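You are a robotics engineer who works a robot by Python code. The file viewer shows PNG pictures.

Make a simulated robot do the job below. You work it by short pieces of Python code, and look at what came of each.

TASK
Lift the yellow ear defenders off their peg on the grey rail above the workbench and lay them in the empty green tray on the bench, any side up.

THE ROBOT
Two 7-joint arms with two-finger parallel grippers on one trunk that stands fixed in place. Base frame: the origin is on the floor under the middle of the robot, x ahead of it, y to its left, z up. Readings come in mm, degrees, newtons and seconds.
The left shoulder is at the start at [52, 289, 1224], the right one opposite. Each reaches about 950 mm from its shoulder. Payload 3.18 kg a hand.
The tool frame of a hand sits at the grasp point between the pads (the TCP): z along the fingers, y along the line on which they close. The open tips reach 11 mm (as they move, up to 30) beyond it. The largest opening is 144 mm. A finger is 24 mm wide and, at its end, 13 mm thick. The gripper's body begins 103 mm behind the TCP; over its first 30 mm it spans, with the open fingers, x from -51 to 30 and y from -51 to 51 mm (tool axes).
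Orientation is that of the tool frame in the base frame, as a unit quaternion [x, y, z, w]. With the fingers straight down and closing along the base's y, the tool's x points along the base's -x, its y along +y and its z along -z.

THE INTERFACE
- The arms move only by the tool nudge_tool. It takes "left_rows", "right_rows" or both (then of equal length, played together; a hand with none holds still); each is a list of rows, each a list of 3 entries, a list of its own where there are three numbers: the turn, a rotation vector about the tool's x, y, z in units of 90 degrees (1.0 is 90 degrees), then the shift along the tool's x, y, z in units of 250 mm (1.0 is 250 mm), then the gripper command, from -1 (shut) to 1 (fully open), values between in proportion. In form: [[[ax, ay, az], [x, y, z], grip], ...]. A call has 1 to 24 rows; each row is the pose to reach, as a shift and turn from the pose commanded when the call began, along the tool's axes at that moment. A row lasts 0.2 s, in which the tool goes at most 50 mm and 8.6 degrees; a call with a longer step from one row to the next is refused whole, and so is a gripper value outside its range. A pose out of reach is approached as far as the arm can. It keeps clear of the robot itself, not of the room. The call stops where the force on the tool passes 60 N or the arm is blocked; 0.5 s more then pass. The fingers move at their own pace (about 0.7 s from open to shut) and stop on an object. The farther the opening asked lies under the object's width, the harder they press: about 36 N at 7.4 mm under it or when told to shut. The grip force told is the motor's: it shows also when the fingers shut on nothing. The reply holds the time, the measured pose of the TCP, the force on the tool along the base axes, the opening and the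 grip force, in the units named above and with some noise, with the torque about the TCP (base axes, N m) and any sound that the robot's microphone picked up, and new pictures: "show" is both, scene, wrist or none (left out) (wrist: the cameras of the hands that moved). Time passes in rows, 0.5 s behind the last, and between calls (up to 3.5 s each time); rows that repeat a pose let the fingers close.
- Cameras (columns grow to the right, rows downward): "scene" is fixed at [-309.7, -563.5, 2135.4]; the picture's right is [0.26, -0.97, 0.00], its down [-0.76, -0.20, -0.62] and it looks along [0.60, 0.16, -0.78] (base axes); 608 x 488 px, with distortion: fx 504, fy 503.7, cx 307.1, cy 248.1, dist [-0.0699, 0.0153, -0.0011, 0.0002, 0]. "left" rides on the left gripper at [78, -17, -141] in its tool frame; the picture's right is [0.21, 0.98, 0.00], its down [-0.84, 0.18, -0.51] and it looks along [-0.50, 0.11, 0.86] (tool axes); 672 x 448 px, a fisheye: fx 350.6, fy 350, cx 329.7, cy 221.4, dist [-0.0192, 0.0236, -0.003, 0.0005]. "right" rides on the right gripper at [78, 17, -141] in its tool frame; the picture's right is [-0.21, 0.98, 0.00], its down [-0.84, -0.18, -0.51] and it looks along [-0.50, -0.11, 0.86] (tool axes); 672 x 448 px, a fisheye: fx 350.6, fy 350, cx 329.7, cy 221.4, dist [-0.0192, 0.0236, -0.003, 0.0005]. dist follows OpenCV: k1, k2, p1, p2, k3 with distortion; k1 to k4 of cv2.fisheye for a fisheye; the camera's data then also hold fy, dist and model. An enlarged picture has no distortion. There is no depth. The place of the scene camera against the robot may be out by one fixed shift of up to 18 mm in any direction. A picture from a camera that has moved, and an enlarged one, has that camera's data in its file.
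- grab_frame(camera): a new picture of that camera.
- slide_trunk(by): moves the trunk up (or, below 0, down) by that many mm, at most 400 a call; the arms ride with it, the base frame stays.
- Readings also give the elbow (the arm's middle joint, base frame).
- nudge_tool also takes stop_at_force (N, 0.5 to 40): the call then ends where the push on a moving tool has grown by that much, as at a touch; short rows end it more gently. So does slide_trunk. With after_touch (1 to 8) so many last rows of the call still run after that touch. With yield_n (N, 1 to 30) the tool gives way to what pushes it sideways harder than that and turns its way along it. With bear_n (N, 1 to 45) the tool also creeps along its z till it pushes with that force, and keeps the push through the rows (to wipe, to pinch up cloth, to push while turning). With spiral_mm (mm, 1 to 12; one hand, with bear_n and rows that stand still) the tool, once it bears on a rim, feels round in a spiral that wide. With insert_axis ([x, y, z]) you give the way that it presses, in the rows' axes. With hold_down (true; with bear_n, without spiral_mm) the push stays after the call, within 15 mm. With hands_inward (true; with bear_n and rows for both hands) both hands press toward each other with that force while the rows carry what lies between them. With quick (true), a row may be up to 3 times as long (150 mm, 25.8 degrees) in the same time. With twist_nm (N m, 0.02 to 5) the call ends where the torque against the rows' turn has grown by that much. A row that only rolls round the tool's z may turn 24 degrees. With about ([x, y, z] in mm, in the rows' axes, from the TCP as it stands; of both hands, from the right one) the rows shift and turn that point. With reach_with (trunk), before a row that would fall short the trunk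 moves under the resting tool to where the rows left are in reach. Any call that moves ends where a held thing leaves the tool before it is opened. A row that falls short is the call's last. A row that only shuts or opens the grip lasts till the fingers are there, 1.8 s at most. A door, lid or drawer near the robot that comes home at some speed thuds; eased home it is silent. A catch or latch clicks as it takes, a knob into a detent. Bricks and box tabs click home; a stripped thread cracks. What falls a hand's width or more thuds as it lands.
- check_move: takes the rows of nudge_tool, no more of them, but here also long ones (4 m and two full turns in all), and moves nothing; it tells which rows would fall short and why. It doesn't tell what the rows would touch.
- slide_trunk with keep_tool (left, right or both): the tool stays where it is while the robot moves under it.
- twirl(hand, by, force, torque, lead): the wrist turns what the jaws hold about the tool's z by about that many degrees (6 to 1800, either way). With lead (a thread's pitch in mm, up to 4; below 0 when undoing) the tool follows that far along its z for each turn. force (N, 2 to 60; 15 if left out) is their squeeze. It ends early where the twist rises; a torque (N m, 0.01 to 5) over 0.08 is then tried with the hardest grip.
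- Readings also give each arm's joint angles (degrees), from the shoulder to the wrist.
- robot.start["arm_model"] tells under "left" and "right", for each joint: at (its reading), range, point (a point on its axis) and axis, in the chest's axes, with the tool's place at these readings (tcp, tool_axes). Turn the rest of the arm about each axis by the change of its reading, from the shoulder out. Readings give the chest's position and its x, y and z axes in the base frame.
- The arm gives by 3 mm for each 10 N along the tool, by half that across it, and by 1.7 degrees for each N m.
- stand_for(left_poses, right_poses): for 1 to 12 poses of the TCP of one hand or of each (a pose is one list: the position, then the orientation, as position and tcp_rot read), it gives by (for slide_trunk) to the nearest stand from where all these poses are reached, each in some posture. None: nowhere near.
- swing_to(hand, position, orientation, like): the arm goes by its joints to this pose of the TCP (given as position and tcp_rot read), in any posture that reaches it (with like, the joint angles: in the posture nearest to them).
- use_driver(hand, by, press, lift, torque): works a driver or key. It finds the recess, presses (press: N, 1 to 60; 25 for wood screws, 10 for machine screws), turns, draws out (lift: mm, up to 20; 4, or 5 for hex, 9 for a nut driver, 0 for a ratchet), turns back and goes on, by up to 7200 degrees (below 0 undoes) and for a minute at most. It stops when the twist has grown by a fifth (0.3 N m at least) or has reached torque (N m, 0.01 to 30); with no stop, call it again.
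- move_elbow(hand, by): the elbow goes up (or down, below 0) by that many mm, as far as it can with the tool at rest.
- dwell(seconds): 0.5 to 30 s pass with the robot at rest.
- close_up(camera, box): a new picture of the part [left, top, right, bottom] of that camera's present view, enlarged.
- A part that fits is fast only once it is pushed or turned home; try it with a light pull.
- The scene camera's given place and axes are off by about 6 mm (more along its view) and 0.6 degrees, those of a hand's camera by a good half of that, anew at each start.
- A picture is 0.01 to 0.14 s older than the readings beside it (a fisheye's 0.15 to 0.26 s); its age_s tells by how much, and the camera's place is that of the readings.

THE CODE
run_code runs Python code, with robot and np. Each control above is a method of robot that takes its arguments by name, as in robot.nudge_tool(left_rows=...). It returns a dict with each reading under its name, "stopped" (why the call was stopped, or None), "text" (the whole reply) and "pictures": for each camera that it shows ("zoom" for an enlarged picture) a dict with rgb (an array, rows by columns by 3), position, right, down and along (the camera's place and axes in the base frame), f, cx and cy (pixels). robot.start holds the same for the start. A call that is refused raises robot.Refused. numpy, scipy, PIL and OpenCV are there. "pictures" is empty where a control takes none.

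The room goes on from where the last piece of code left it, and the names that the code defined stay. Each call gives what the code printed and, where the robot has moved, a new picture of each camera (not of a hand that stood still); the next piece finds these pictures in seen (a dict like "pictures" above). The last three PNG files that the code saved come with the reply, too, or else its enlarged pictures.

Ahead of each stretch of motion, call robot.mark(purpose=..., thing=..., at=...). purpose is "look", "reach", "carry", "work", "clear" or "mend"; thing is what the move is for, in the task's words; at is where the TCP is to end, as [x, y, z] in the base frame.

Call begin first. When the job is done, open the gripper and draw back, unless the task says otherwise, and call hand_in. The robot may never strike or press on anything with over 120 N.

Request:
begin()

```text
The code runs in /workdir/runs/start0.
t: 0.0
left_position: [437.1, 190.6, 1347.1]
left_tcp_rot: [-0.001, 1.0, -0.001, 0.0]
left_contact_force: [-0.3, 0.2, 0.2]
left_ft_torque: [0.02, 0.01, 0.02]
left_opening: 144.0
left_grasp_force: 0.1
left_joint angles: [142.5, 31.0, -101.3, 88.1, -97.5, 136.9, -172.0]
left_elbow: [256.3, 451.6, 1476.9]
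right_position: [440.3, -190.2, 1312.2]
right_tcp_rot: [0.0, 1.0, 0.0, 0.0]
right_contact_force: [1.0, -0.1, -0.1]
right_ft_torque: [0.0, 0.02, 0.04]
right_opening: 143.6
right_grasp_force: 0.0
right_joint angles: [132.3, 33.7, -90.8, 93.6, -106.4, 139.9, -167.8]
right_elbow: [292.1, -462.2, 1436.8]
trunk travel left (down, up): [-303.0, 66.0]
chest position: [32.2, 0.4, 1223.9]
chest axes: [[0.9999, 0.0, -0.01], [0.0, 1.0, 0.0], [0.01, 0.0, 0.9999]]
at 0 s; pictures: scene, right, left
```

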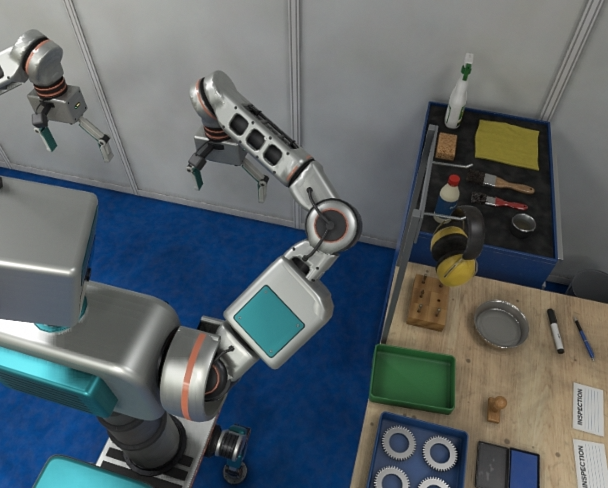

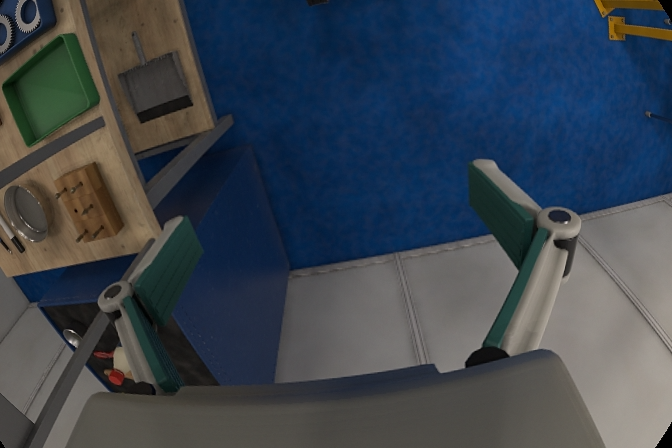

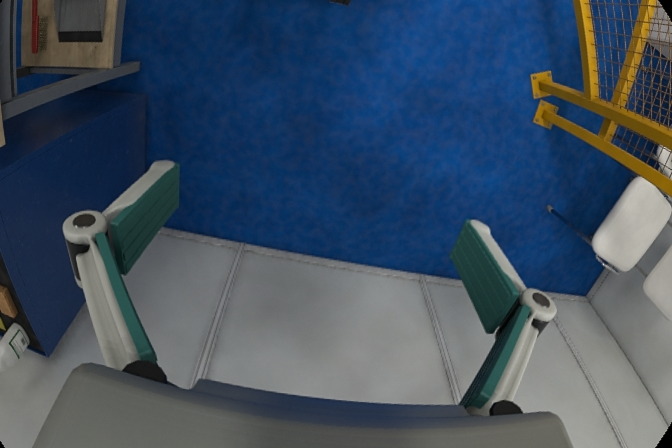

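```python
from PIL import Image
import json
print(robot.start.keys())
for k,v in robot.start['pictures'].items():
    print(k,{a:b for a,b in v.items() if a!='rgb'})
print(robot.start['arm_model'])
z1=robot.close_up(camera='scene',box=[390,160,530,300])
z2=robot.close_up(camera='scene',box=[340,290,520,450])
z3=robot.close_up(camera='scene',box=[340,100,608,400])
for i,z in enumerate([z1,z2,z3]):
    p=z['pictures']['zoom']; print({a:b for a,b in p.items() if a!='rgb'}, p['rgb'].shape)
    Image.fromarray(p['rgb']).save(f'z{i}.png')
```

```text
dict_keys(['stopped', 'text', 't', 'left_position', 'left_tcp_rot', 'left_contact_force', 'left_ft_torque', 'left_opening', 'left_grasp_force', 'left_joint angles', 'left_elbow', 'right_position', 'right_tcp_rot', 'right_contact_force', 'right_ft_torque', 'right_opening', 'right_grasp_force', 'right_joint angles', 'right_elbow', 'trunk travel left (down, up)', 'chest position', 'chest axes', 'pictures', 'arm_model'])
scene {'position': array([-309.7, -563.5, 2135.4]), 'right': array([ 0.2617, -0.9652,  0.    ]), 'down': array([-0.7551, -0.2047, -0.6228]), 'along': array([ 0.6011,  0.163 , -0.7824]), 'f': 504.0, 'cx': 307.1, 'cy': 248.1, 'fy': 503.7, 'dist': array([-0.0699,  0.0153, -0.0011,  0.0002,  0.    ]), 'model': 'radial', 'age_s': 0.093}
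right {'position': array([ 362.9, -173.2, 1452.9]), 'right': array([ 2.082e-01,  9.781e-01, -6.000e-04]), 'down': array([ 0.8427, -0.1791,  0.5078]), 'along': array([ 0.4965, -0.1063, -0.8615]), 'f': 350.6, 'cx': 329.7, 'cy': 221.4, 'fy': 350.0, 'dist': array([-0.0192,  0.0236, -0.003 ,  0.0005]), 'model': 'fisheye', 'age_s': 0.22}
left {'position': array([ 360. ,  171.8, 1490.2]), 'right': array([-0.2108,  0.9775, -0.0023]), 'down': array([0.8418, 0.1827, 0.5079]), 'along': array([ 0.4968,  0.1051, -0.8614]), 'f': 350.6, 'cx': 329.7, 'cy': 221.4, 'fy': 350.0, 'dist': array([-0.0192,  0.0236, -0.003 ,  0.0005]), 'model': 'fisheye', 'age_s': 0.191}
{'left': {'at': [142.48, 31.0, -101.3, 88.14, -97.52, 136.91, -172.03], 'range': [[-66.0, 170.0], [-23.0, 147.0], [-147.0, 147.0], [2.0, 144.0], [-164.0, 164.0], [-164.0, 164.0], [-172.0, 172.0]], 'point': [[20.0, 215.6, 0.0], [20.0, 288.6, 0.0], [77.0, 344.8, 74.2], [224.5, 449.8, 256.3], [291.9, 378.2, 309.8], [401.6, 190.1, 379.1], [402.1, 190.0, 324.1]], 'axis': [[0.0, -1.0, 0.0], [-0.7932, 0.0, 0.609], [-0.522, -0.5151, -0.6798], [0.7163, 0.168, -0.6773], [-0.4798, 0.8233, -0.3031], [0.1139, 0.8582, 0.5006], [-0.0103, 0.0009, 0.9999]], 'slides': [False, False, False, False, False, False, False], 'tcp': [404.2, 189.9, 128.1], 'tool_axes': [[-0.9999, -0.0012, -0.0103], [-0.0012, 1.0, -0.0009], [0.0103, -0.0009, -0.9999]]}, 'right': {'at': [132.29, 33.73, -90.79, 93.64, -106.44, 139.87, -167.77], 'range': [[-66.0, 170.0], [-23.0, 147.0], [-147.0, 147.0], [2.0, 144.0], [-164.0, 164.0], [-164.0, 164.0], [-172.0, 172.0]], 'point': [[20.0, -215.6, 0.0], [20.0, -288.6, 0.0], [87.2, -349.2, 61.1], [257.1, -464.7, 215.0], [318.0, -387.4, 268.4], [404.9, -189.7, 343.1], [405.5, -189.7, 288.1]], 'axis': [[0.0, -1.0, 0.0], [0.6728, 0.0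, -0.7398], [0.6153, -0.5553, 0.5596], [-0.6671, 0.0115, 0.7449], [0.3802, 0.8651, 0.3271], [-0.1784, 0.8463, -0.5019], [0.0101, 0.0001, -1.0]], 'slides': [False, False, False, False, False, False, False], 'tcp': [407.4, -189.7, 92.1], 'tool_axes': [[-1.0, 0.0, -0.0101], [0.0, 1.0, 0.0001], [0.0101, 0.0001, -1.0]]}}
{'position': array([-309.7, -563.5, 2135.4]), 'right': array([ 0.2617, -0.9652,  0.    ]), 'down': array([-0.7551, -0.2047, -0.6228]), 'along': array([ 0.6011,  0.163 , -0.7824]), 'f': 1723.8, 'cx': -225.0, 'cy': 305.7, 'age_s': 0.093} (486, 608, 3)
{'position': array([-309.7, -563.5, 2135.4]), 'right': array([ 0.2617, -0.9652,  0.    ]), 'down': array([-0.7551, -0.2047, -0.6228]), 'along': array([ 0.6011,  0.163 , -0.7824]), 'f': 1484.2, 'cx': -65.6, 'cy': -123.5, 'age_s': 0.093} (486, 608, 3)
{'position': array([-309.7, -563.5, 2135.4]), 'right': array([ 0.2617, -0.9652,  0.    ]), 'down': array([-0.7551, -0.2047, -0.6228]), 'along': array([ 0.6011,  0.163 , -0.7824]), 'f': 792.7, 'cx': 99.6, 'cy': 239.3, 'age_s': 0.093} (486, 608, 3)
at 0 s; pictures: z0.png, z1.png, z2.png
```

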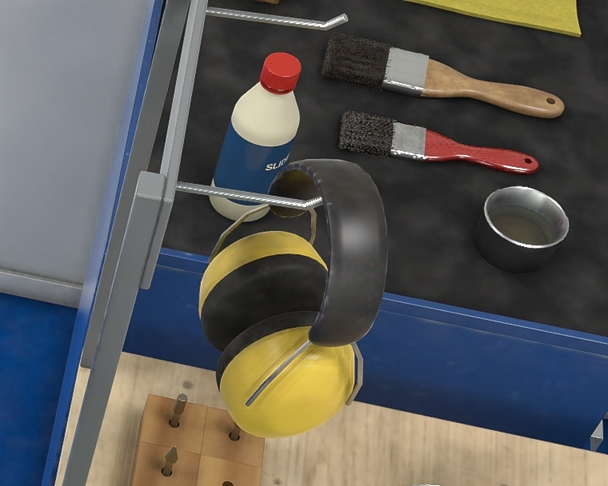

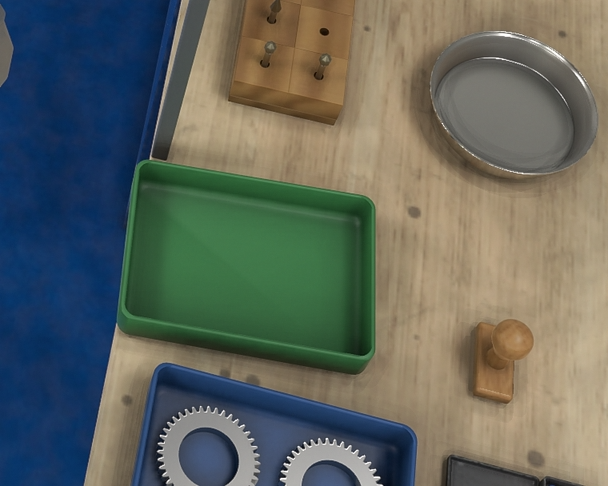

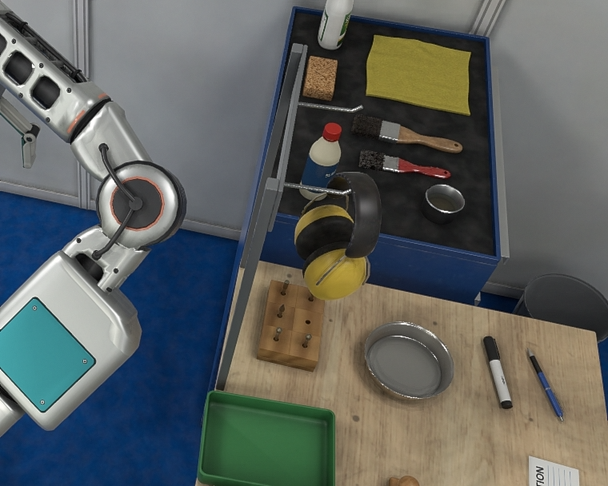

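```python
import cv2
S0=robot.start['pictures']
r=robot.grab_frame(camera='right'); R0=r['pictures']['right']
Image.fromarray(R0['rgb']).resize((1344,896),Image.LANCZOS).save('a.png')
zr1=robot.close_up(camera='right',box=[0,0,200,200])['pictures']['zoom']
zr2=robot.close_up(camera='right',box=[0,200,220,448])['pictures']['zoom']
for i,p in enumerate([zr1,zr2]):
    print({a:b for a,b in p.items() if a!='rgb'}, p['rgb'].shape)
    Image.fromarray(p['rgb']).save(f'zr{i}.png')
```

```text
{'position': array([ 362.9, -173.2, 1452.9]), 'right': array([ 2.082e-01,  9.781e-01, -6.000e-04]), 'down': array([ 0.8427, -0.1791,  0.5078]), 'along': array([ 0.4965, -0.1063, -0.8615]), 'f': 323.0, 'cx': 692.6, 'cy': 692.6, 'age_s': 0.22} (672, 672, 3)
{'position': array([ 362.9, -173.2, 1452.9]), 'right': array([ 2.082e-01,  9.781e-01, -6.000e-04]), 'down': array([ 0.8427, -0.1791,  0.5078]), 'along': array([ 0.4965, -0.1063, -0.8615]), 'f': 300.8, 'cx': 645.0, 'cy': 26.7, 'age_s': 0.22} (672, 672, 3)
at 0 s; pictures: a.png, zr0.png, zr1.png
```

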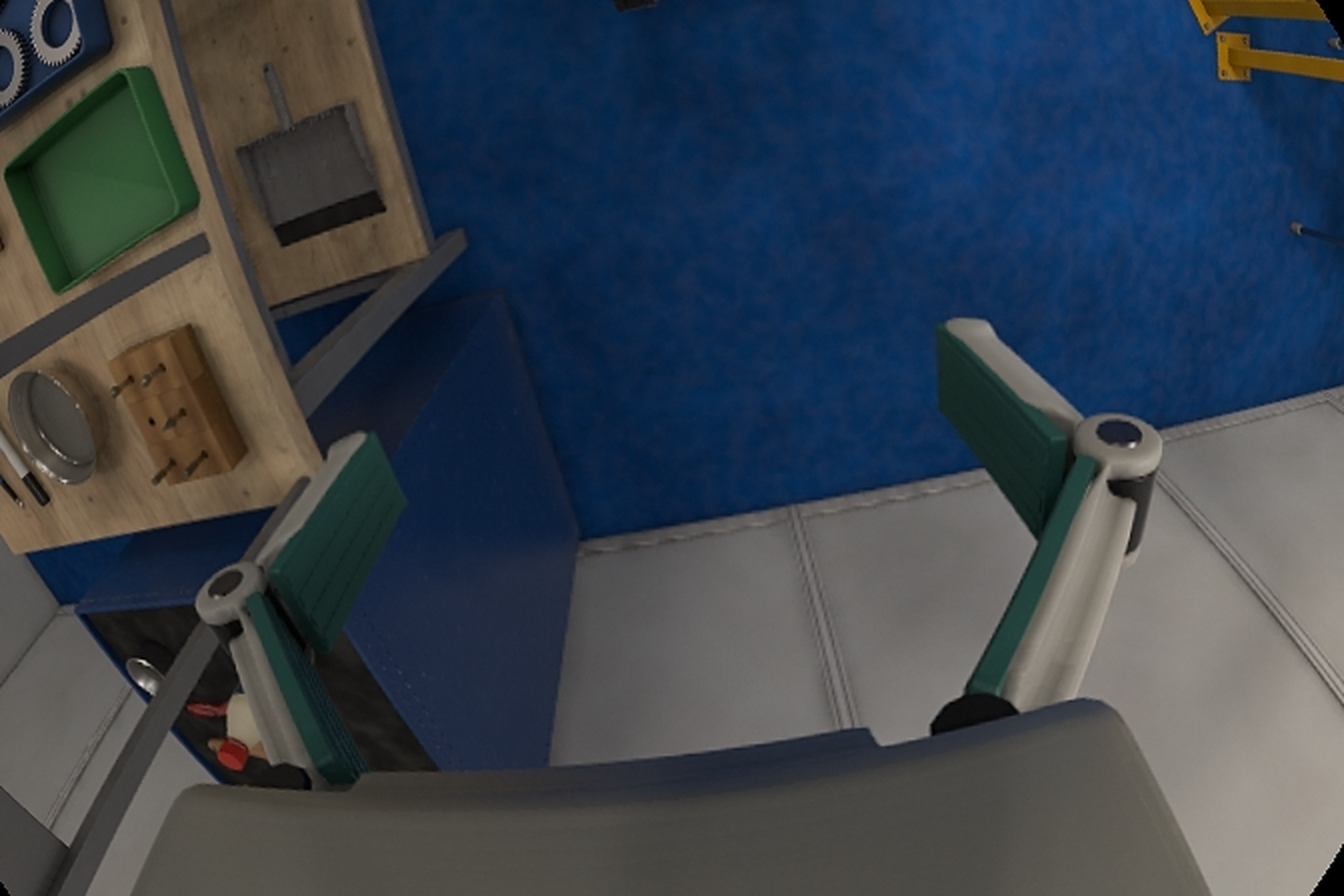

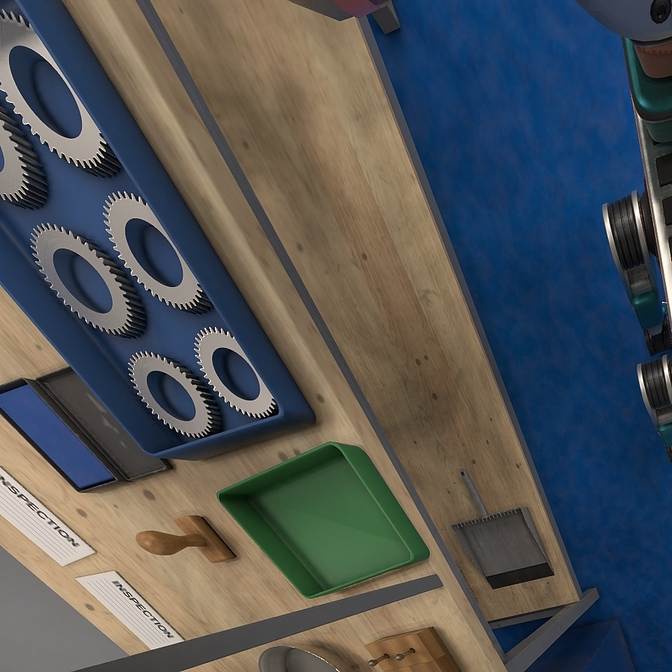

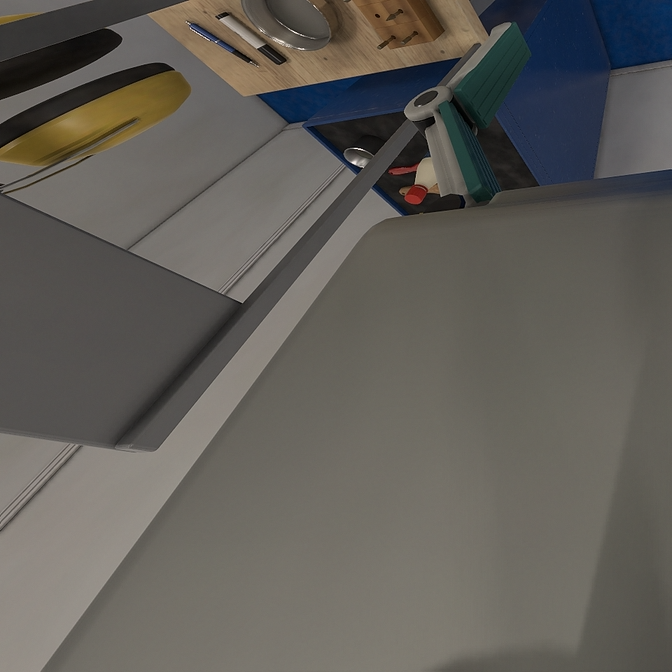

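```python
from scipy.spatial.transform import Rotation as Rot
def ray(p,u,v):
    if 'dist' in p and p.get('model')=='fisheye':
        K=np.array([[p['f'],0,p['cx']],[0,p['fy'],p['cy']],[0,0,1.]])
        x=(u-p['cx'])/p['f']; y=(v-p['cy'])/p['fy']; td=np.hypot(x,y); k=p['dist']; t=td
        for _ in range(30):
            t=t-(t*(1+k[0]*t**2+k[1]*t**4+k[2]*t**6+k[3]*t**8)-td)/(1+3*k[0]*t**2+5*k[1]*t**4+7*k[2]*t**6+9*k[3]*t**8)
        d=np.array([x/td*np.sin(t),y/td*np.sin(t),np.cos(t)])
    elif 'dist' in p:
        K=np.array([[p['f'],0,p['cx']],[0,p['fy'],p['cy']],[0,0,1.]])
        q=cv2.undistortPoints(np.array([[[u,v]]],float),K,np.array(p['dist']))[0,0]; d=np.array([q[0],q[1],1])
    else:
        d=np.array([(u-p['cx'])/p['f'],(v-p['cy'])/p['f'],1])
    w=d[0]*np.array(p['right'])+d[1]*np.array(p['down'])+d[2]*np.array(p['along'])
    return np.array(p['position'],float),w/np.linalg.norm(w)
def proj(p,X):
    X=np.array(X,float)-p['position']; c=np.array([X@p['right'],X@p['down'],X@p['along']])
    if p.get('model')=='fisheye':
        r=np.hypot(c[0],c[1]); t=np.arctan2(r,c[2]); k=p['dist']; td=t*(1+k[0]*t**2+k[1]*t**4+k[2]*t**6+k[3]*t**8)
        return np.array([p['cx']+p['f']*td*c[0]/r,p['cy']+p['fy']*td*c[1]/r])
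    x,y=c[0]/c[2],c[1]/c[2]
    if 'dist' in p:
        k1,k2,p1,p2,k3=p['dist']; r2=x*x+y*y; s=1+k1*r2+k2*r2*r2+k3*r2**3
        x,y=x*s+2*p1*x*y+p2*(r2+2*x*x),y*s+p1*(r2+2*y*y)+2*p2*x*y
    return np.array([p['cx']+p['f']*x,p['cy']+p.get('fy',p['f'])*y])
def tri(*rs):
    A=np.zeros((3,3));b=np.zeros(3)
    for o,d in rs:
        M=np.eye(3)-np.outer(d,d);A+=M;b+=M@o
    X=np.linalg.solve(A,b)
    return X.round(1),[round(float(np.linalg.norm(np.cross(X-o,d))),1) for o,d in rs]
def onp(r,ax,val):
    o,d=r; return (o+d*(val-o[ax])/d[ax]).round(1)
Z0,Z1,Z2=[z['pictures']['zoom'] for z in (z1,z2,z3)]
print('tray far-left top',tri(ray(Z1,139,162),ray(zr1,418,557)))
print('tray far-right top',tri(ray(Z1,374,198),ray(zr1,305,597)))
print('tray near-right top',tri(ray(Z1,371,358),ray(zr1,217,494)))
print('tray near-left top',tri(ray(Z1,121,315),ray(zr1,331,442)))
print('post foot',tri(ray(Z1,160,160),ray(zr1,439,581)))
print('stamp knob',tri(ray(Z1,512,339),ray(zr1,151,541)))
print('rail far end top',tri(ray(Z2,300,45),ray(zr2,135,449)))
print('bottle cap',tri(ray(Z0,282,66),ray(zr2,414,195)))
print('far cup',tri(ray(Z0,265,280),ray(zr2,90,120)))
zr3=robot.close_up(camera='right',box=[0,150,100,448])['pictures']['zoom']
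print({a:b for a,b in zr3.items() if a!='rgb'})
Image.fromarray(zr3['rgb']).save('zr3.png')
zl=robot.close_up(camera='left',box=[0,150,100,448])['pictures']['zoom']
print({a:b for a,b in zl.items() if a!='rgb'})
Image.fromarray(zl['rgb']).save('zl.png')
zs=robot.close_up(camera='scene',box=[410,195,500,295])['pictures']['zoom']
Image.fromarray(zs['rgb']).save('zs.png')
```

```text
tray far-left top (array([ 343.7, -578.2,  944.2]), [4.1, 4.1])
tray far-right top (array([ 359.3, -781.2,  949.4]), [3.0, 3.0])
tray near-right top (array([ 218.1, -792.5,  943.9]), [3.8, 3.8])
tray near-left top (array([ 201.3, -591.8,  949.7]), [8.2, 8.2])
post foot (array([ 378.8, -599. ,  900.7]), [8.3, 8.3])
stamp knob (array([ 251.6, -895.2,  972.3]), [4.3, 4.3])
rail far end top (array([ 646.3, -599.4, 1424.5]), [3.8, 3.8])
bottle cap (array([ 806.1, -695.8, 1140. ]), [2.9, 2.9])
far cup (array([ 459.8, -684.9, 1269.7]), [0.4, 0.4])
{'position': array([ 362.9, -173.2, 1452.9]), 'right': array([ 2.082e-01,  9.781e-01, -6.000e-04]), 'down': array([ 0.8427, -0.1791,  0.5078]), 'along': array([ 0.4965, -0.1063, -0.8615]), 'f': 274.5, 'cx': 588.5, 'cy': 83.2, 'age_s': 0.22}
{'position': array([ 360. ,  171.8, 1490.2]), 'right': array([-0.2108,  0.9775, -0.0023]), 'down': array([0.8418, 0.1827, 0.5079]), 'along': array([ 0.4968,  0.1051, -0.8614]), 'f': 274.5, 'cx': 588.5, 'cy': 83.2, 'age_s': 0.191}
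at 0 s; pictures: zr3.png, zl.png, zs.png
```

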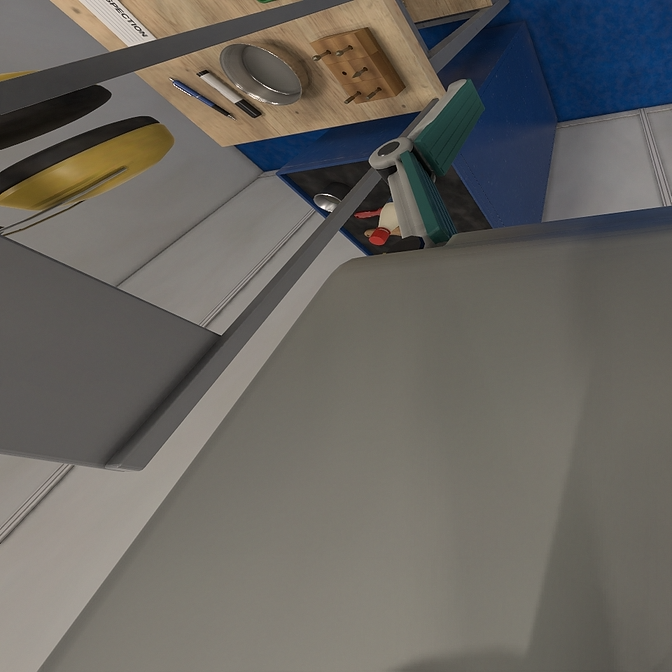

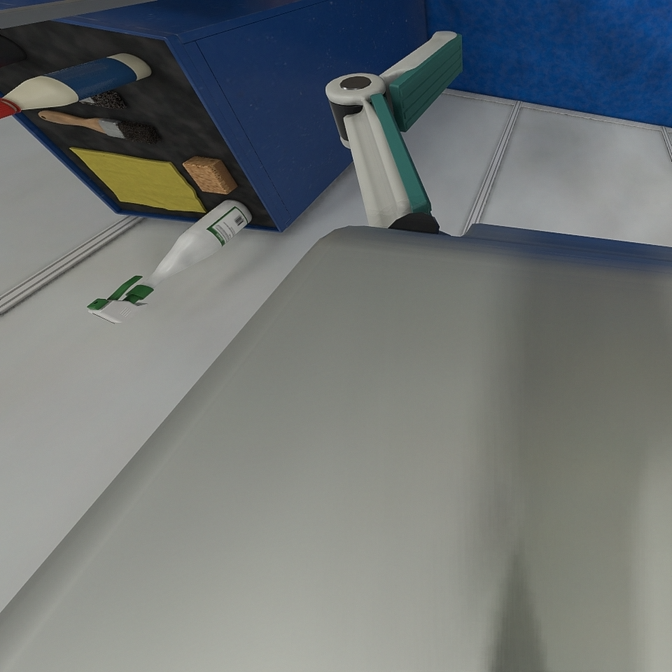

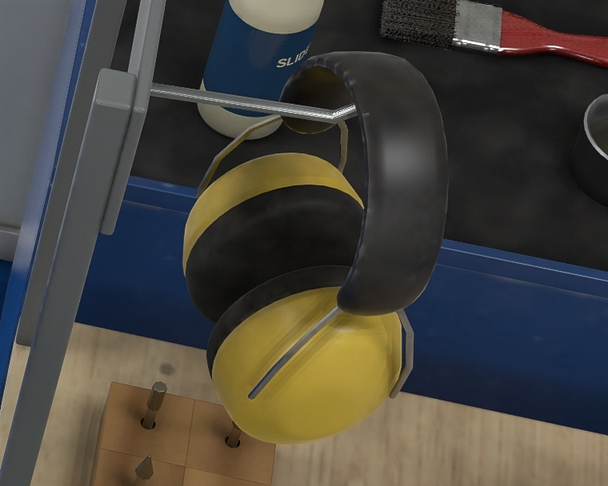

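```python
print({a:b for a,b in zs.items() if a!='rgb'})
for y in (-605,-612,-620):
    print(y,'peg base',onp(ray(zs,151,92),1,y),'peg2',onp(ray(Z0,207,12),1,y),'post top',onp(ray(zs,118,85),2,1425),'rail low corner',onp(ray(zs,110,234),0,375))
for z in (1380,1400,1410):
    print(z,'base',onp(ray(zs,151,92),2,z),'bend',onp(ray(zs,333,116),2,z),'peg2',onp(ray(Z0,207,12),2,z),onp(ray(Z0,325,25),2,z),onp(ray(Z0,346,18),2,z+10))
print('bench edge',onp(ray(Z1,86,484),2,900),onp(ray(Z1,185,5),2,900))
for uv in [(139,162),(374,198),(371,358),(121,315)]:
    print('rim',onp(ray(Z1,*uv),2,946))
for uv in [(418,557),(305,597),(217,494),(331,442)]:
    print('rim R',onp(ray(zr1,*uv),2,946))
a=robot.close_up(camera='scene',box=[440,195,495,250])['pictures']['zoom']
print({k:b for k,b in a.items() if k!='rgb'})
im=(255*(a['rgb']/255.)**0.6).astype(np.uint8)
Image.fromarray(im).resize((1216,972),Image.LANCZOS).save('a.png')
b=robot.close_up(camera='right',box=[0,190,30,330])['pictures']['zoom']
print({k:c for k,c in b.items() if k!='rgb'})
Image.fromarray(b['rgb']).save('b.png')
```

```text
{'position': array([-309.7, -563.5, 2135.4]), 'right': array([ 0.2617, -0.9652,  0.    ]), 'down': array([-0.7551, -0.2047, -0.6228]), 'along': array([ 0.6011,  0.163 , -0.7824]), 'f': 2424.1, 'cx': -413.2, 'cy': 257.7, 'age_s': 0.093}
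-605 peg base [ 311.8 -605.  1491.1] peg2 [ 440.3 -605.  1497.7] post top [ 375.9 -596.2 1425. ] rail low corner [ 375.  -608.1 1336.1]
-612 peg base [ 416.6 -612.  1382.4] peg2 [ 566.8 -612.  1390.1] post top [ 375.9 -596.2 1425. ] rail low corner [ 375.  -608.1 1336.1]
-620 peg base [ 536.4 -620.  1258.2] peg2 [ 711.3 -620.  1267.2] post top [ 375.9 -596.2 1425. ] rail low corner [ 375.  -608.1 1336.1]
1380 base [ 418.9 -612.2 1380. ] bend [ 425.2 -687.2 1380. ] peg2 [ 578.7 -612.7 1380. ] [ 586.1 -687.3 1380. ] [ 584.4 -698.1 1390. ]
1400 base [ 399.7 -610.9 1400. ] bend [ 405.8 -683.9 1400. ] peg2 [ 555.2 -611.4 1400. ] [ 562.4 -684.  1400. ] [ 560.4 -694.5 1410. ]
1410 base [ 390.  -610.2 1410. ] bend [ 396.1 -682.3 1410. ] peg2 [ 543.4 -610.7 1410. ] [ 550.5 -682.4 1410. ] [ 548.4 -692.7 1420. ]
bench edge [  69.9 -586.6  900. ] [ 546.9 -589.6  900. ]
rim [ 338.8 -575.9  946. ]
rim [ 358.1 -780.3  946. ]
rim [ 213.6 -789.8  946. ]
rim [ 196.  -586.7  946. ]
rim R [ 346.7 -580.3  946. ]
rim R [ 361.5 -788.4  946. ]
rim R [ 221. -794.  946.]
rim R [ 205.2 -602.3  946. ]
{'position': array([-309.7, -563.5, 2135.4]), 'right': array([ 0.2617, -0.9652,  0.    ]), 'down': array([-0.7551, -0.2047, -0.6228]), 'along': array([ 0.6011,  0.163 , -0.7824]), 'f': 4413.8, 'cx': -1111.7, 'cy': 469.2, 'age_s': 0.093}
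{'position': array([ 362.9, -173.2, 1452.9]), 'right': array([ 2.082e-01,  9.781e-01, -6.000e-04]), 'down': array([ 0.8427, -0.1791,  0.5078]), 'along': array([ 0.4965, -0.1063, -0.8615]), 'f': 1106.0, 'cx': 1774.5, 'cy': 145.1, 'age_s': 0.22}
at 0 s; pictures: a.png, b.png
```

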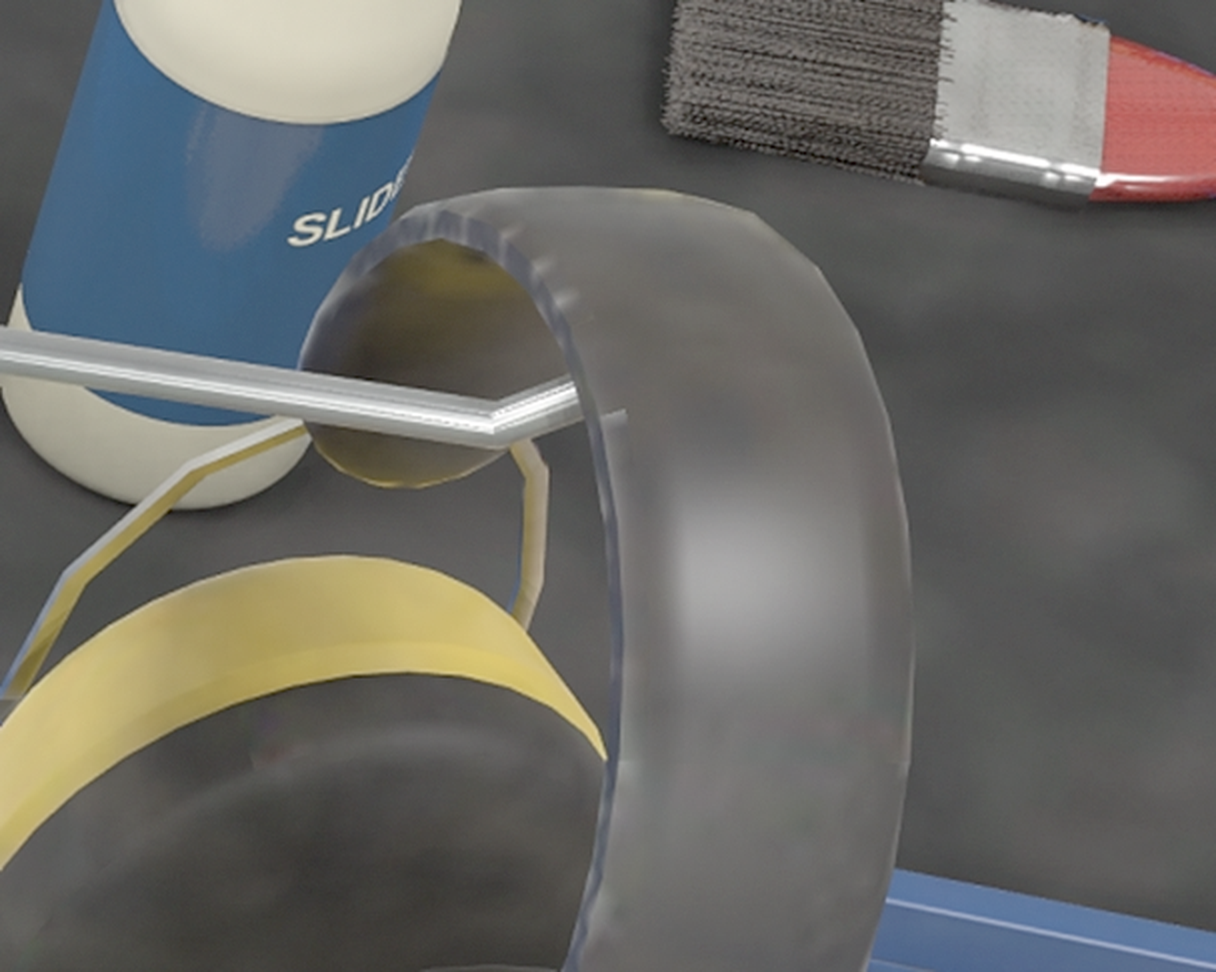

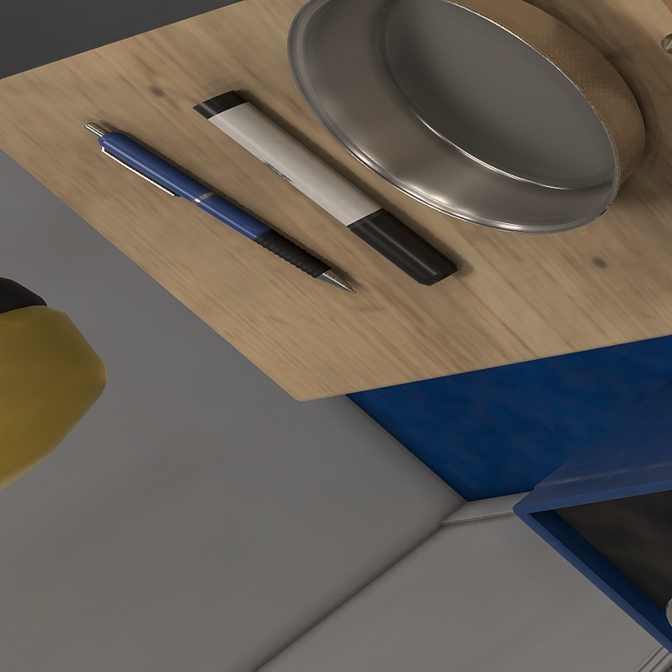

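```python
AM=robot.start['arm_model']['right']
def fk(q,chest=None,axes=None,all_=False):
    chest=np.array(robot.start['chest position'] if chest is None else chest); C=np.array(robot.start['chest axes'] if axes is None else axes).T
    R=np.eye(3);t=np.zeros(3);pts=[]
    for i in range(7):
        p=np.array(AM['point'][i]);a=np.array(AM['axis'][i]);a=a/np.linalg.norm(a)
        pts.append(chest+C@(R@p+t))
        Ri=Rot.from_rotvec(a*np.radians(q[i]-AM['at'][i])).as_matrix()
        t=R@(p-Ri@p)+t;R=R@Ri
    P=chest+C@(R@np.array(AM['tcp'])+t);O=C@R@np.array(AM['tool_axes']).T
    return (P,O,np.array(pts)) if all_ else (P,O)
lo,hi=np.array(AM['range']).T
def ik(P,O,q0,chest=None,axes=None,n=60):
    q=np.array(q0,float)
    def err(q):
        p,o=fk(q,chest,axes);return np.r_[(P-p),300*Rot.from_matrix(O@o.T).as_rotvec()]
    for _ in range(n):
        e=err(q)
        if np.linalg.norm(e)<0.3:break
        J=np.array([(e-err(q+np.eye(7)[i]*0.01))/0.01 for i in range(7)]).T
        m=np.minimum(q-lo,hi-q);W=np.diag(np.clip(m/25,0.05,1))
        dq=W@J.T@np.linalg.solve(J@W@J.T+0.05*np.eye(6),e)
        dq*=min(1,8/np.abs(dq).max());q=np.clip(q+dq,lo,hi)
    return q,np.linalg.norm(err(q))
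def frame(z,y):
    z=np.array(z,float);z/=np.linalg.norm(z);y=np.array(y,float);y=y-z*(y@z);y/=np.linalg.norm(y)
    return np.array([np.cross(y,z),y,z]).T
def rows_for(poses,P0,O0,grips):
    out=[]
    for (P,O),g in zip(poses,grips):
        out.append([(Rot.from_matrix(O0.T@O).as_rotvec()/(np.pi/2)).tolist(),(O0.T@(np.array(P)-P0)/250).tolist(),float(g)])
    return out
from scipy.spatial.transform import Slerp
P0=np.array(robot.start['right_position']);O0=Rot.from_quat(robot.start['right_tcp_rot']).as_matrix();q0=np.array(robot.start['right_joint angles'])
print(fk(q0))
Og=frame([0.68,-0.73,0.05],[0.65,0.55,-0.5]);Pg=np.array([380,-720,1350.])
Pl=Pg-110*Og[:,2]
Of=frame([0.2,-0.2,-1],[0.82,0.57,0]);Pf=np.array([240,-755,945.])
q7=lambda P,O:list(P)+list(Rot.from_matrix(O).as_quat())
print(robot.stand_for(right_poses=[q7(Pg,Og),q7(Pl,Og),q7(Pf,Of)])['text'])
print(robot.stand_for(right_poses=[q7(Pg,Og),q7(Pg-60*Og[:,2],Og),q7(Pf,Of)])['text'])
print(robot.check_move(right_rows=rows_for([(Pl,Og),(Pg,Og),(Pg+[0,-100,20],Og),(Pf+[0,0,200],Of),(Pf,Of)],P0,O0,[0]*5)))
for dz in (0,-150,-250):
    ch=np.array(robot.start['chest position'])+[0,0,dz]
    q=q0.copy();prev=(P0+[0,0,dz],O0)
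    print('dz',dz)
    for P,O in [(Pl,Og),(Pg,Og),(Pg+[0,-100,20],Og),(Pf+[0,0,200],Of),(Pf,Of)]:
        sl=Slerp([0,1],Rot.from_matrix([prev[1],O]));me=0
        for s in np.linspace(0,1,12)[1:]:
            q,e=ik(prev[0]+(P-prev[0])*s,sl(s).as_matrix(),q,ch);me=max(me,e)
        print(q.round(),round(me,1),round(e,1),fk(q,ch,all_=True)[2][[3,5]].round().tolist());prev=(P,O)
```

```text
(array([ 440.32671125, -189.12324934, 1312.02970129]), array([[-1.00000060e+00, -2.55934831e-04, -8.62329377e-04],
       [-2.57208335e-04,  9.99999934e-01,  2.75497261e-04],
       [ 8.62258524e-04,  2.75690231e-04, -1.00000060e+00]]))
by: -200.0
by: -100.0
{'stopped': None, 'text': 'right hand would fall short: row 1, 2, 3, 4, 5 (row 1: joint 1, 7 at its end (1 is at the shoulder); short by 247.0 mm and 49.0 degrees; another posture of the arm reaches the last pose; with reach_with the robot looks for a place from which the rows are in reach)', 'right hand would fall short': 'row 1, 2, 3, 4, 5 (row 1: joint 1, 7 at its end (1 is at the shoulder); short by 247.0 mm and 49.0 degrees; another posture of the arm reaches the last pose; with reach_with the robot looks for a place from which the rows are in reach)', 'pictures': {}}
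dz 0
[ 170.   68. -147.  144. -164.  160. -172.] 354.9 354.9 [[106.0, -619.0, 1369.0], [293.0, -339.0, 1351.0]]
[ 170.   73. -147.  144. -164.  157. -172.] 405.8 405.8 [[100.0, -632.0, 1339.0], [292.0, -354.0, 1346.0]]
[ 170.   75. -147.  140. -164.  159. -172.] 485.3 485.3 [[98.0, -636.0, 1326.0], [309.0, -374.0, 1354.0]]
[  65.  127.  -55.  106. -111.  102. -172.] 455.7 0.3 [[-120.0, -593.0, 1328.0], [192.0, -707.0, 1387.0]]
[  88.  124.  -95.  112. -124.   83. -159.] 0.0 0.0 [[-128.0, -606.0, 1228.0], [192.0, -707.0, 1187.0]]
dz -150
[ 170.   63. -147.  144. -164.  157. -172.] 413.1 413.1 [[111.0, -604.0, 1248.0], [294.0, -323.0, 1205.0]]
[ 170.   69. -147.  139. -164.  153. -172.] 450.0 450.0 [[105.0, -622.0, 1213.0], [315.0, -357.0, 1216.0]]
[ 170.   73. -147.  124. -164.  151. -172.] 504.5 504.5 [[100.0, -632.0, 1187.0], [364.0, -431.0, 1248.0]]
[ 170.   81. -147.   88. -164.  164. -172.] 471.7 254.1 [[91.0, -645.0, 1140.0], [401.0, -659.0, 1272.0]]
[  51.  133.  -61.  110.  -96.   78. -164.] 252.5 0.0 [[-115.0, -572.0, 1232.0], [192.0, -707.0, 1187.0]]
dz -250
[ 170.   60. -147.  144. -164.  155. -172.] 474.2 474.2 [[114.0, -596.0, 1160.0], [294.0, -316.0, 1107.0]]
[ 170.   67. -147.  128. -164.  145. -172.] 485.2 469.3 [[107.0, -618.0, 1122.0], [356.0, -392.0, 1151.0]]
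[ 170.   73. -147.  113. -164.  141. -172.] 511.9 511.9 [[101.0, -630.0, 1092.0], [391.0, -481.0, 1177.0]]
[ 170.   72. -147.   87. -164.  164. -172.] 477.0 275.5 [[102.0, -629.0, 1097.0], [412.0, -616.0, 1230.0]]
[  45.  137.  -47.  102.  -90.   90. -172.] 270.7 8.7 [[-108.0, -552.0, 1169.0], [192.0, -706.0, 1186.0]]
at 0 s; pictures: scene
```

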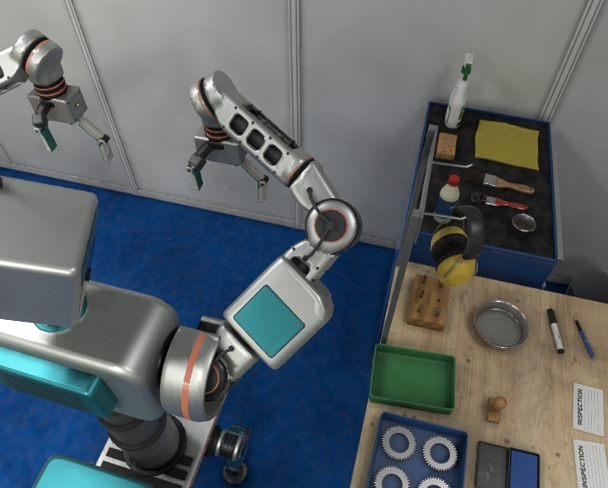

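```python
PT=np.array(AM['point'],float);AX=np.array(AM['axis'],float);AX/=np.linalg.norm(AX,axis=1)[:,None];AT=np.array(AM['at'])
TA=Rot.from_matrix(np.array(AM['tool_axes']).T).as_matrix();TC=np.array(AM['tcp'],float)
KS=[np.array([[0,-a[2],a[1]],[a[2],0,-a[0]],[-a[1],a[0],0]]) for a in AX];K2=[k@k for k in KS]
CH0=np.array(robot.start['chest position'],float);CA0=np.array(robot.start['chest axes'],float).T
def fk2(q,ch=CH0,C=CA0):
    R=C.copy();t=np.array(ch,float);pts=np.zeros((7,3));ax=np.zeros((7,3));th=np.radians(q-AT)
    for i in range(7):
        pts[i]=R@PT[i]+t;ax[i]=R@AX[i]
        Ri=np.eye(3)+np.sin(th[i])*KS[i]+(1-np.cos(th[i]))*K2[i]
        t=R@(PT[i]-Ri@PT[i])+t;R=R@Ri
    return R@TC+t,R@TA,pts,ax
def ik2(P,O,q0,ch=CH0,C=CA0,n=80,cen=0.0):
    q=np.array(q0,float)
    for it in range(n):
        p,o,pts,ax=fk2(q,ch,C)
        e=np.r_[P-p,300*cv2.Rodrigues(O@o.T)[0].ravel()]
        if np.linalg.norm(e)<0.5 and (it>2 or cen==0):break
        J=np.vstack([np.cross(ax,p-pts).T,300*ax.T])*np.pi/180
        m=np.minimum(q-lo,hi-q);W=np.diag(np.clip(m/25,0.05,1))
        Jp=W@J.T@np.linalg.inv(J@W@J.T+0.02*np.eye(6))
        dq=Jp@e
        if cen and it<3:
            g=np.exp(-(q-lo)/15)-np.exp(-(hi-q)/15);dq+=(np.eye(7)-Jp@J)@g*cen
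        dq*=min(1,15/max(np.abs(dq).max(),1e-9));q=np.clip(q+dq,lo,hi)
    return q,np.linalg.norm(e)
def follow(q,poses,ch=CH0,C=CA0,n=8,cen=3):
    out=[];prev=fk2(q,ch,C)[:2];me=0;mm=999
    for P,O in poses:
        sl=Slerp([0,1],Rot.from_matrix([prev[1],O]))
        for s in np.linspace(0,1,n+1)[1:]:
            q,e=ik2(prev[0]+(P-prev[0])*s,sl(s).as_matrix(),q,ch,C,n=20,cen=cen);me=max(me,e);mm=min(mm,np.minimum(q-lo,hi-q).min())
        out.append(q.copy());prev=(P,O)
    return out,me,mm
rng=np.random.default_rng(0)
F=np.diag([-1,-1,1.])
for name,A in (('A',np.eye(3)),('B',F)):
  for dz in (0,-100,-200):
    ch=CH0+[0,0,dz];sols=[]
    for k in range(70):
        q,e=ik2(Pg,Og@A,rng.uniform(lo,hi),ch)
        if e<1 and all(np.abs(q-s).max()>25 for s in sols):sols.append(q)
    print(name,dz,len(sols))
    for q in sorted(sols,key=lambda q:np.abs(q-q0).sum()):
        o,me,mm=follow(q,[(Pg+[0,-100,20],Og@A),(Pf+[0,0,200],Of@A),(Pf,Of@A)],ch)
        if me<3: print('  ',q.round(),'elb',fk2(q,ch)[2][3].round(),'end',o[-1].round(),'marg',round(mm),'dist',np.abs(q-q0).sum().round())
```

```text
137.   50.  -99.   34.] elb [  36. -613. 1058.] end [ 128.  130. -109.  112.  104. -116.   76.] marg 7 dist 793.0
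   [ 51.  22.  48. 137. 143. 116.  87.] elb [ 318. -448. 1030.] end [ 64.  18.  85. 112.  74. 137.  62.] marg 3 dist 804.0
   [  54.   20.   49.  137.   39. -116.  -20.] elb [ 331. -436. 1039.] end [  67.   18.   87.  112.   -8. -133.  -19.] marg 9 dist 825.0
   [ 76. 124. -58. 137.  41. -75.  74.] elb [-117. -606. 1285.] end [ 72. 124. -89. 112. 104. -71.  66.] marg 9 dist 828.0
   [ 35. 147. -47. 137.  26. -63. 114.] elb [ -96. -506. 1477.] end [ 62. 124. -85. 112. 105. -64.  64.] marg 5 dist 915.0
   [-10.  59.  62. 137.  50. -99.  35.] elb [  36. -614. 1059.] end [ -32.   45.   67.  112.  106. -138.   81.] marg 4 dist 961.0
   [-66.  64.  99. 137.  47. -85.  56.] elb [ -72. -628. 1175.] end [ -32.   45.   67.  112.  106. -138.   81.] marg 4 dist 1064.0
A -100 14
   [ 170.  -12.  111.  128.  -17.  -50. -158.] elb [ 130. -240. 1477.] end [134.  18.  98. 112. -90. -63. -55.] marg 6 dist 610.0
   [ 125.  -14.   74.  128.  -13.  -84. -101.] elb [ 343. -227. 1336.] end [114.  17.  89. 112. -66. -89. -50.] marg 11 dist 639.0
   [ 65.  34.  34. 128. 132. 129.  85.] elb [ 327. -507. 1023.] end [ 82.  21.  76. 112.  57. 136.  58.] marg 0 dist 729.0
   [  92.    5.   48.  128.   12. -113.  -52.] elb [ 412. -341. 1152.] end [  88.   20.   79.  112.  -32. -126.  -29.] marg 18 dist 730.0
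   [ 167.  104. -109.  128.   63. -106.   41.] elb [  49. -648. 1063.] end [ 107.  123.  -86.  112.  119. -118.   81.] marg 4 dist 783.0
   [169. -12. 111. 128. 136.  51.  -4.] elb [ 134. -238. 1476.] end [133.  18.  98. 112.  56.  64.  90.] marg 6 dist 815.0
   [  60.   40.   33.  128.   49. -129.    5.] elb [ 295. -537. 1011.] end [  82.   21.   76.  112.  -21. -136.  -20.] marg 5 dist 834.0
   [ 58. 129. -33. 128.  57. -70.  69.] elb [-116. -582. 1261.] end [ 72. 127. -73. 112. 118. -88.  68.] marg 14 dist 871.0
A -200 16
   [ 170.  -17.  106.  115.  -42.  -38. -136.] elb [ 126. -211. 1373.] end [134.  13.  87. 106. -92. -80. -42.] marg 5 dist 581.0
   [129. -14.  65. 115. -28. -79. -89.] elb [ 324. -229. 1260.] end [ 119.   15.   78.  106.  -72. -100.  -39.] marg 11 dist 604.0
   [ 103.    7.   39.  115.    2. -112.  -48.] elb [ 397. -353. 1126.] end [ 100.   20.   68.  106.  -41. -130.  -24.] marg 21 dist 686.0
   [  57.  106.   -4.  115. -164.   94.  170.] elb [ -12. -639. 1104.] end [ 104.  116.  -70.  106. -151.  141.  166.] marg 1 dist 697.0
   [121.  -9.  57. 115. 107.  88.  49.] elb [ 356. -255. 1224.] end [114.  16.  75. 106.  47. 108.  75.] marg 16 dist 706.0
   [  79.   51.   14.  115.   55. -133.   15.] elb [ 277. -576. 1009.] end [  96.   22.   66.  106.  -32. -139.  -18.] marg 3 dist 814.0
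   [ 41. 147. -22. 115.  67. -51.  65.] elb [-119. -497. 1270.] end [  71.  125.  -56.  106.  133. -108.   75.] marg 4 dist 892.0
   [  23.   91.   41.  115.   71. -109.   41.] elb [  65. -652. 1055.] end [  81.  121.  -60.  106.  133. -119.   81.] marg 3 dist 954.0
   [  -6.   90.   70.  115.   71. -109.   41.] elb [  67. -652. 1054.] end [  81.  121.  -60.  106.  133. -119.   82.] marg 2 dist 1013.0
   [ -66.   91.  130.  115.   71. -110.   40.] elb [  69. -652. 1053.] end [  81.  121.  -60.  106.  133. -119.   82.] marg 0 dist 1133.0
B 0 15
   [ 140.  116.  -99.  137.   49.  -91. -133.] elb [ -30. -628. 1118.] end [ 121.  128. -107.  112.  103. -109. -106.] marg 9 dist 563.0
   [ 113.  -11.   81.  137.  130.   96. -157.] elb [ 387. -251. 1366.] end [  97.   19.   99.  112.   77.   92. -107.] marg 9 dist 570.0
   [ 170.  121. -118.  137.   50.  -99. -145.] elb [  35. -614. 1059.] end [ 127.  129. -109.  112.  103. -115. -105.] marg 7 dist 613.0
   [  69.  126.  -55.  137.   40.  -73. -101.] elb [-122. -597. 1311.] end [  69.  124.  -87.  112.  105.  -68. -115.] marg 9 dist 661.0
   [  29.   39.   47.  137.   47. -111. -172.] elb [ 199. -537. 1000.] end [ -32.   45.   67.  112.  106. -138.  -99.] marg 4 dist 699.0
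   [ 36. 146. -47. 137.  26. -63. -67.] elb [ -99. -508. 1473.] end [  63.  124.  -85.  112.  105.  -64. -116.] marg 5 dist 733.0
   [   4.   54.   55.  137.   50. -103. -153.] elb [  80. -598. 1032.] end [ -32.   45.   67.  112.  106. -138.  -99.] marg 4 dist 752.0
   [170.  -0. 118. 137.   3. -68.   7.] elb [ 134. -314. 1579.] end [135.  29. 110. 112. -86. -45. 110.] marg 6 dist 817.0
   [138. -11.  98. 137.   2. -83.  50.] elb [ 299. -250. 1490.] end [123.  25. 108. 112. -74. -59. 112.] marg 9 dist 833.0
   [ -47.   64.   86.  137.   48.  -89. -131.] elb [ -44. -629. 1134.] end [ -32.   45.   67.  112.  106. -138.  -99.] marg 4 dist 851.0
   [  93.   -5.   68.  137.   17. -105.  106.] elb [ 416. -285. 1252.] end [  88.   18.   95.  112.  -37. -105.  136.] marg 9 dist 922.0
   [  52.   21.   49.  137.   40. -116.  162.] elb [ 325. -442. 1035.] end [  78.   18.   91.  112.  -25. -117.  146.] marg 9 dist 1007.0
B -100 17
   [ 112.   -9.   63.  128.  117.   95. -141.] elb [ 387. -258. 1267.] end [ 103.   18.   85.  112.   62.  103. -108.] marg 16 dist 547.0
   [  67.  121.  -35.  128. -164.   77.   19.] elb [ -98. -608. 1216.] end [  72.  127.  -73.  112. -114.   88.   17.] marg 3 dist 550.0
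   [ 170.  104. -111.  128.   63. -107. -139.] elb [  52. -648. 1060.] end [ 107.  123.  -87.  112.  119. -118.  -99.] marg 4 dist 608.0
   [ 158.  -16.  101.  128.  129.   59. -172.] elb [ 196. -220. 1452.] end [125.  17.  94. 112.  59.  74. -95.] marg 6 dist 623.0
   [  47.  141.  -33.  128. -161.   59.   49.] elb [-128. -529. 1330.] end [  70.  127.  -72.  112. -112.   87.   17.] marg 4 dist 637.0
   [  67.  121.  -35.  128.   59.  -77. -118.] elb [ -97. -609. 1216.] end [  75.  126.  -74.  112.  118.  -91. -110.] marg 16 dist 676.0
   [ 42. 147. -35. 128.  47. -54. -93.] elb [-126. -502. 1361.] end [  70.  127.  -72.  112.  119.  -87. -112.] marg 6 dist 716.0
   [170. -12. 111. 128. -17. -50.  22.] elb [ 131. -239. 1477.] end [134.  18.  98. 112. -89. -63. 125.] marg 6 dist 790.0
   [148. -17.  93. 128. -19. -66.  52.] elb [ 246. -212. 1424.] end [130.  18.  96. 112. -85. -68. 125.] marg 8 dist 798.0
   [108.  -7.  60. 128.  -3. -99. 102.] elb [ 396. -271. 1246.] end [ 102.   18.   85.  112.  -53. -104.  137.] marg 16 dist 863.0
   [  82.   14.   42.  128.   23. -121.  145.] elb [ 400. -396. 1097.] end [  93.   19.   81.  112.  -40. -117.  145.] marg 8 dist 940.0
   [  68.   31.   35.  128.   41. -128.  172.] elb [ 343. -490. 1031.] end [  93.   19.   81.  112.  -40. -118.  145.] marg 7 dist 983.0
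B -200 16
   [  57.  106.   -4.  115. -164.   94.  -10.] elb [ -12. -639. 1104.] end [  73.  124.  -57.  106. -119.  111.    5.] marg 5 dist 517.0
   [ 126.  -12.   62.  115.  107.   83. -133.] elb [ 337. -238. 1247.] end [ 117.   15.   76.  106.   47.  104. -103.] marg 13 dist 532.0
   [  41.  147.  -22.  115. -139.   51.   38.] elb [-119. -496. 1270.] end [  68.  126.  -56.  106. -115.  106.    7.] marg 6 dist 623.0
   [  41.  147.  -22.  115.   68.  -51. -115.] elb [-119. -497. 1270.] end [  71.  125.  -56.  106.  133. -109. -105.] marg 4 dist 712.0
   [150. -19.  86. 115. -39. -58.  68.] elb [ 231. -200. 1330.] end [129.  13.  84. 106. -85. -86. 139.] marg 5 dist 770.0
   [  15.   90.   49.  115.   71. -109. -139.] elb [  66. -652. 1055.] end [  81.  121.  -60.  106.  133. -119.  -98.] marg 3 dist 790.0
   [126. -12.  62. 115. -25. -83.  95.] elb [ 339. -239. 1244.] end [120.  15.  78. 106. -72. -99. 141.] marg 5 dist 794.0
   [ 105.    5.   41.  115.   -1. -109.  127.] elb [ 395. -338. 1138.] end [ 113.   16.   75.  106.  -63. -108.  144.] marg 3 dist 858.0
   [ -20.   90.   84.  115.   71. -109. -139.] elb [  67. -652. 1054.] end [  82.  121.  -60.  106.  133. -119.  -98.] marg 1 dist 861.0
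   [  87.   32.   23.  115.   36. -131.  172.] elb [ 355. -493. 1036.] end [ 113.   16.   74.  106.  -62. -109.  144.] marg 3 dist 934.0
   [ -65.   90.  129.  115.   71. -109. -140.] elb [  69. -652. 1053.] end [  82.  121.  -60.  106.  133. -119.  -98.] marg 0 dist 951.0
at 0 s; pictures: none, as the robot has not moved
```

```python
for z in (1270,1285,1300,1315,1330):
    n_,f_=onp(ray(zs,378,313),2,z),onp(ray(zs,311,134),2,z)
    d=f_-n_
    print(z,n_,f_,'mid',(n_+f_)/2,'len',np.linalg.norm(d).round(),'yaw',np.degrees(np.arctan2(d[1],d[0])).round())
for z in (1220,1240,1260):
    print(z,'pivots',onp(ray(zs,251,396),2,z),onp(ray(zs,393,396),2,z),'far pivot R',onp(ray(zr2,138,118),2,z))
for z in (1375,1390,1400):
    print(z,'apex edges',onp(ray(zs,362,110),2,z),onp(ray(zs,440,110),2,z))
print('far cup bottom',[onp(ray(zr2,188,88),1,y) for y in (-670,-685,-700)])
print('near cup bottom',[onp(ray(zr2,122,38),1,y) for y in (-690,-705,-720)])
print('rail board lower edge',onp(ray(zr2,240,302),1,-609),onp(ray(zr2,0,195),1,-609),'upper',onp(ray(zr2,0,432),1,-609),onp(ray(zr2,115,447),1,-609))
print('post R',onp(ray(zr1,437,575),1,-590),onp(ray(zr1,441,588),1,-590),onp(ray(zr2,0,58),1,-590),onp(ray(zr2,0,28),1,-600))
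print('post S',[onp(ray(zs,*uv),2,1420) for uv in [(101,69),(138,73),(134,108),(96,103)]])
```

```text
1270 [ 417.4 -733.7 1270. ] [ 517.9 -696.  1270. ] mid [ 467.65 -714.85 1270.  ] len 107.0 yaw 21.0
1285 [ 404.8 -730.8 1285. ] [ 503.5 -693.7 1285. ] mid [ 454.15 -712.25 1285.  ] len 105.0 yaw 21.0
1300 [ 392.2 -727.8 1300. ] [ 489.2 -691.4 1300. ] mid [ 440.7 -709.6 1300. ] len 104.0 yaw 21.0
1315 [ 379.6 -724.9 1315. ] [ 474.8 -689.1 1315. ] mid [ 427.2 -707.  1315. ] len 102.0 yaw 21.0
1330 [ 367.  -721.9 1330. ] [ 460.5 -686.8 1330. ] mid [ 413.75 -704.35 1330.  ] len 100.0 yaw 21.0
1220 pivots [ 395.1 -690.1 1220. ] [ 412.2 -753.4 1220. ] far pivot R [ 495.2 -769.7 1220. ]
1240 pivots [ 379.7 -687.4 1240. ] [ 396.4 -749.3 1240. ] far pivot R [ 483.9 -718.5 1240. ]
1260 pivots [ 364.3 -684.6 1260. ] [ 380.7 -745.1 1260. ] far pivot R [ 472.5 -667.3 1260. ]
1375 apex edges [ 436.8 -699.5 1375. ] [ 445.4 -731.3 1375. ]
1390 apex edges [ 422.  -696.9 1390. ] [ 430.5 -728.  1390. ]
1400 apex edges [ 412.2 -695.1 1400. ] [ 420.5 -725.7 1400. ]
far cup bottom [array([ 470.2, -670. , 1222. ]), array([ 473.5, -685. , 1215. ]), array([ 476.7, -700. , 1208. ])]
near cup bottom [array([ 410.2, -690. , 1213.1]), array([ 411.6, -705. , 1206.2]), array([ 413. , -720. , 1199.2])]
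rail board lower edge [ 634.  -609.  1344.2] [ 461.6 -609.  1343.9] upper [ 574.2 -609.  1421.5] [ 636.8 -609.  1421.3]
post R [ 375.6 -590.   918.1] [ 394.5 -590.   925.3] [ 388.7 -590.  1301.5] [ 373.3 -600.  1286.8]
post S [array([ 387.6, -588.7, 1420. ]), array([ 389.3, -603.3, 1420. ]), array([ 370. , -604.1, 1420. ]), array([ 368.7, -589.2, 1420. ])]
at 0 s; pictures: none, as the robot has not moved
```

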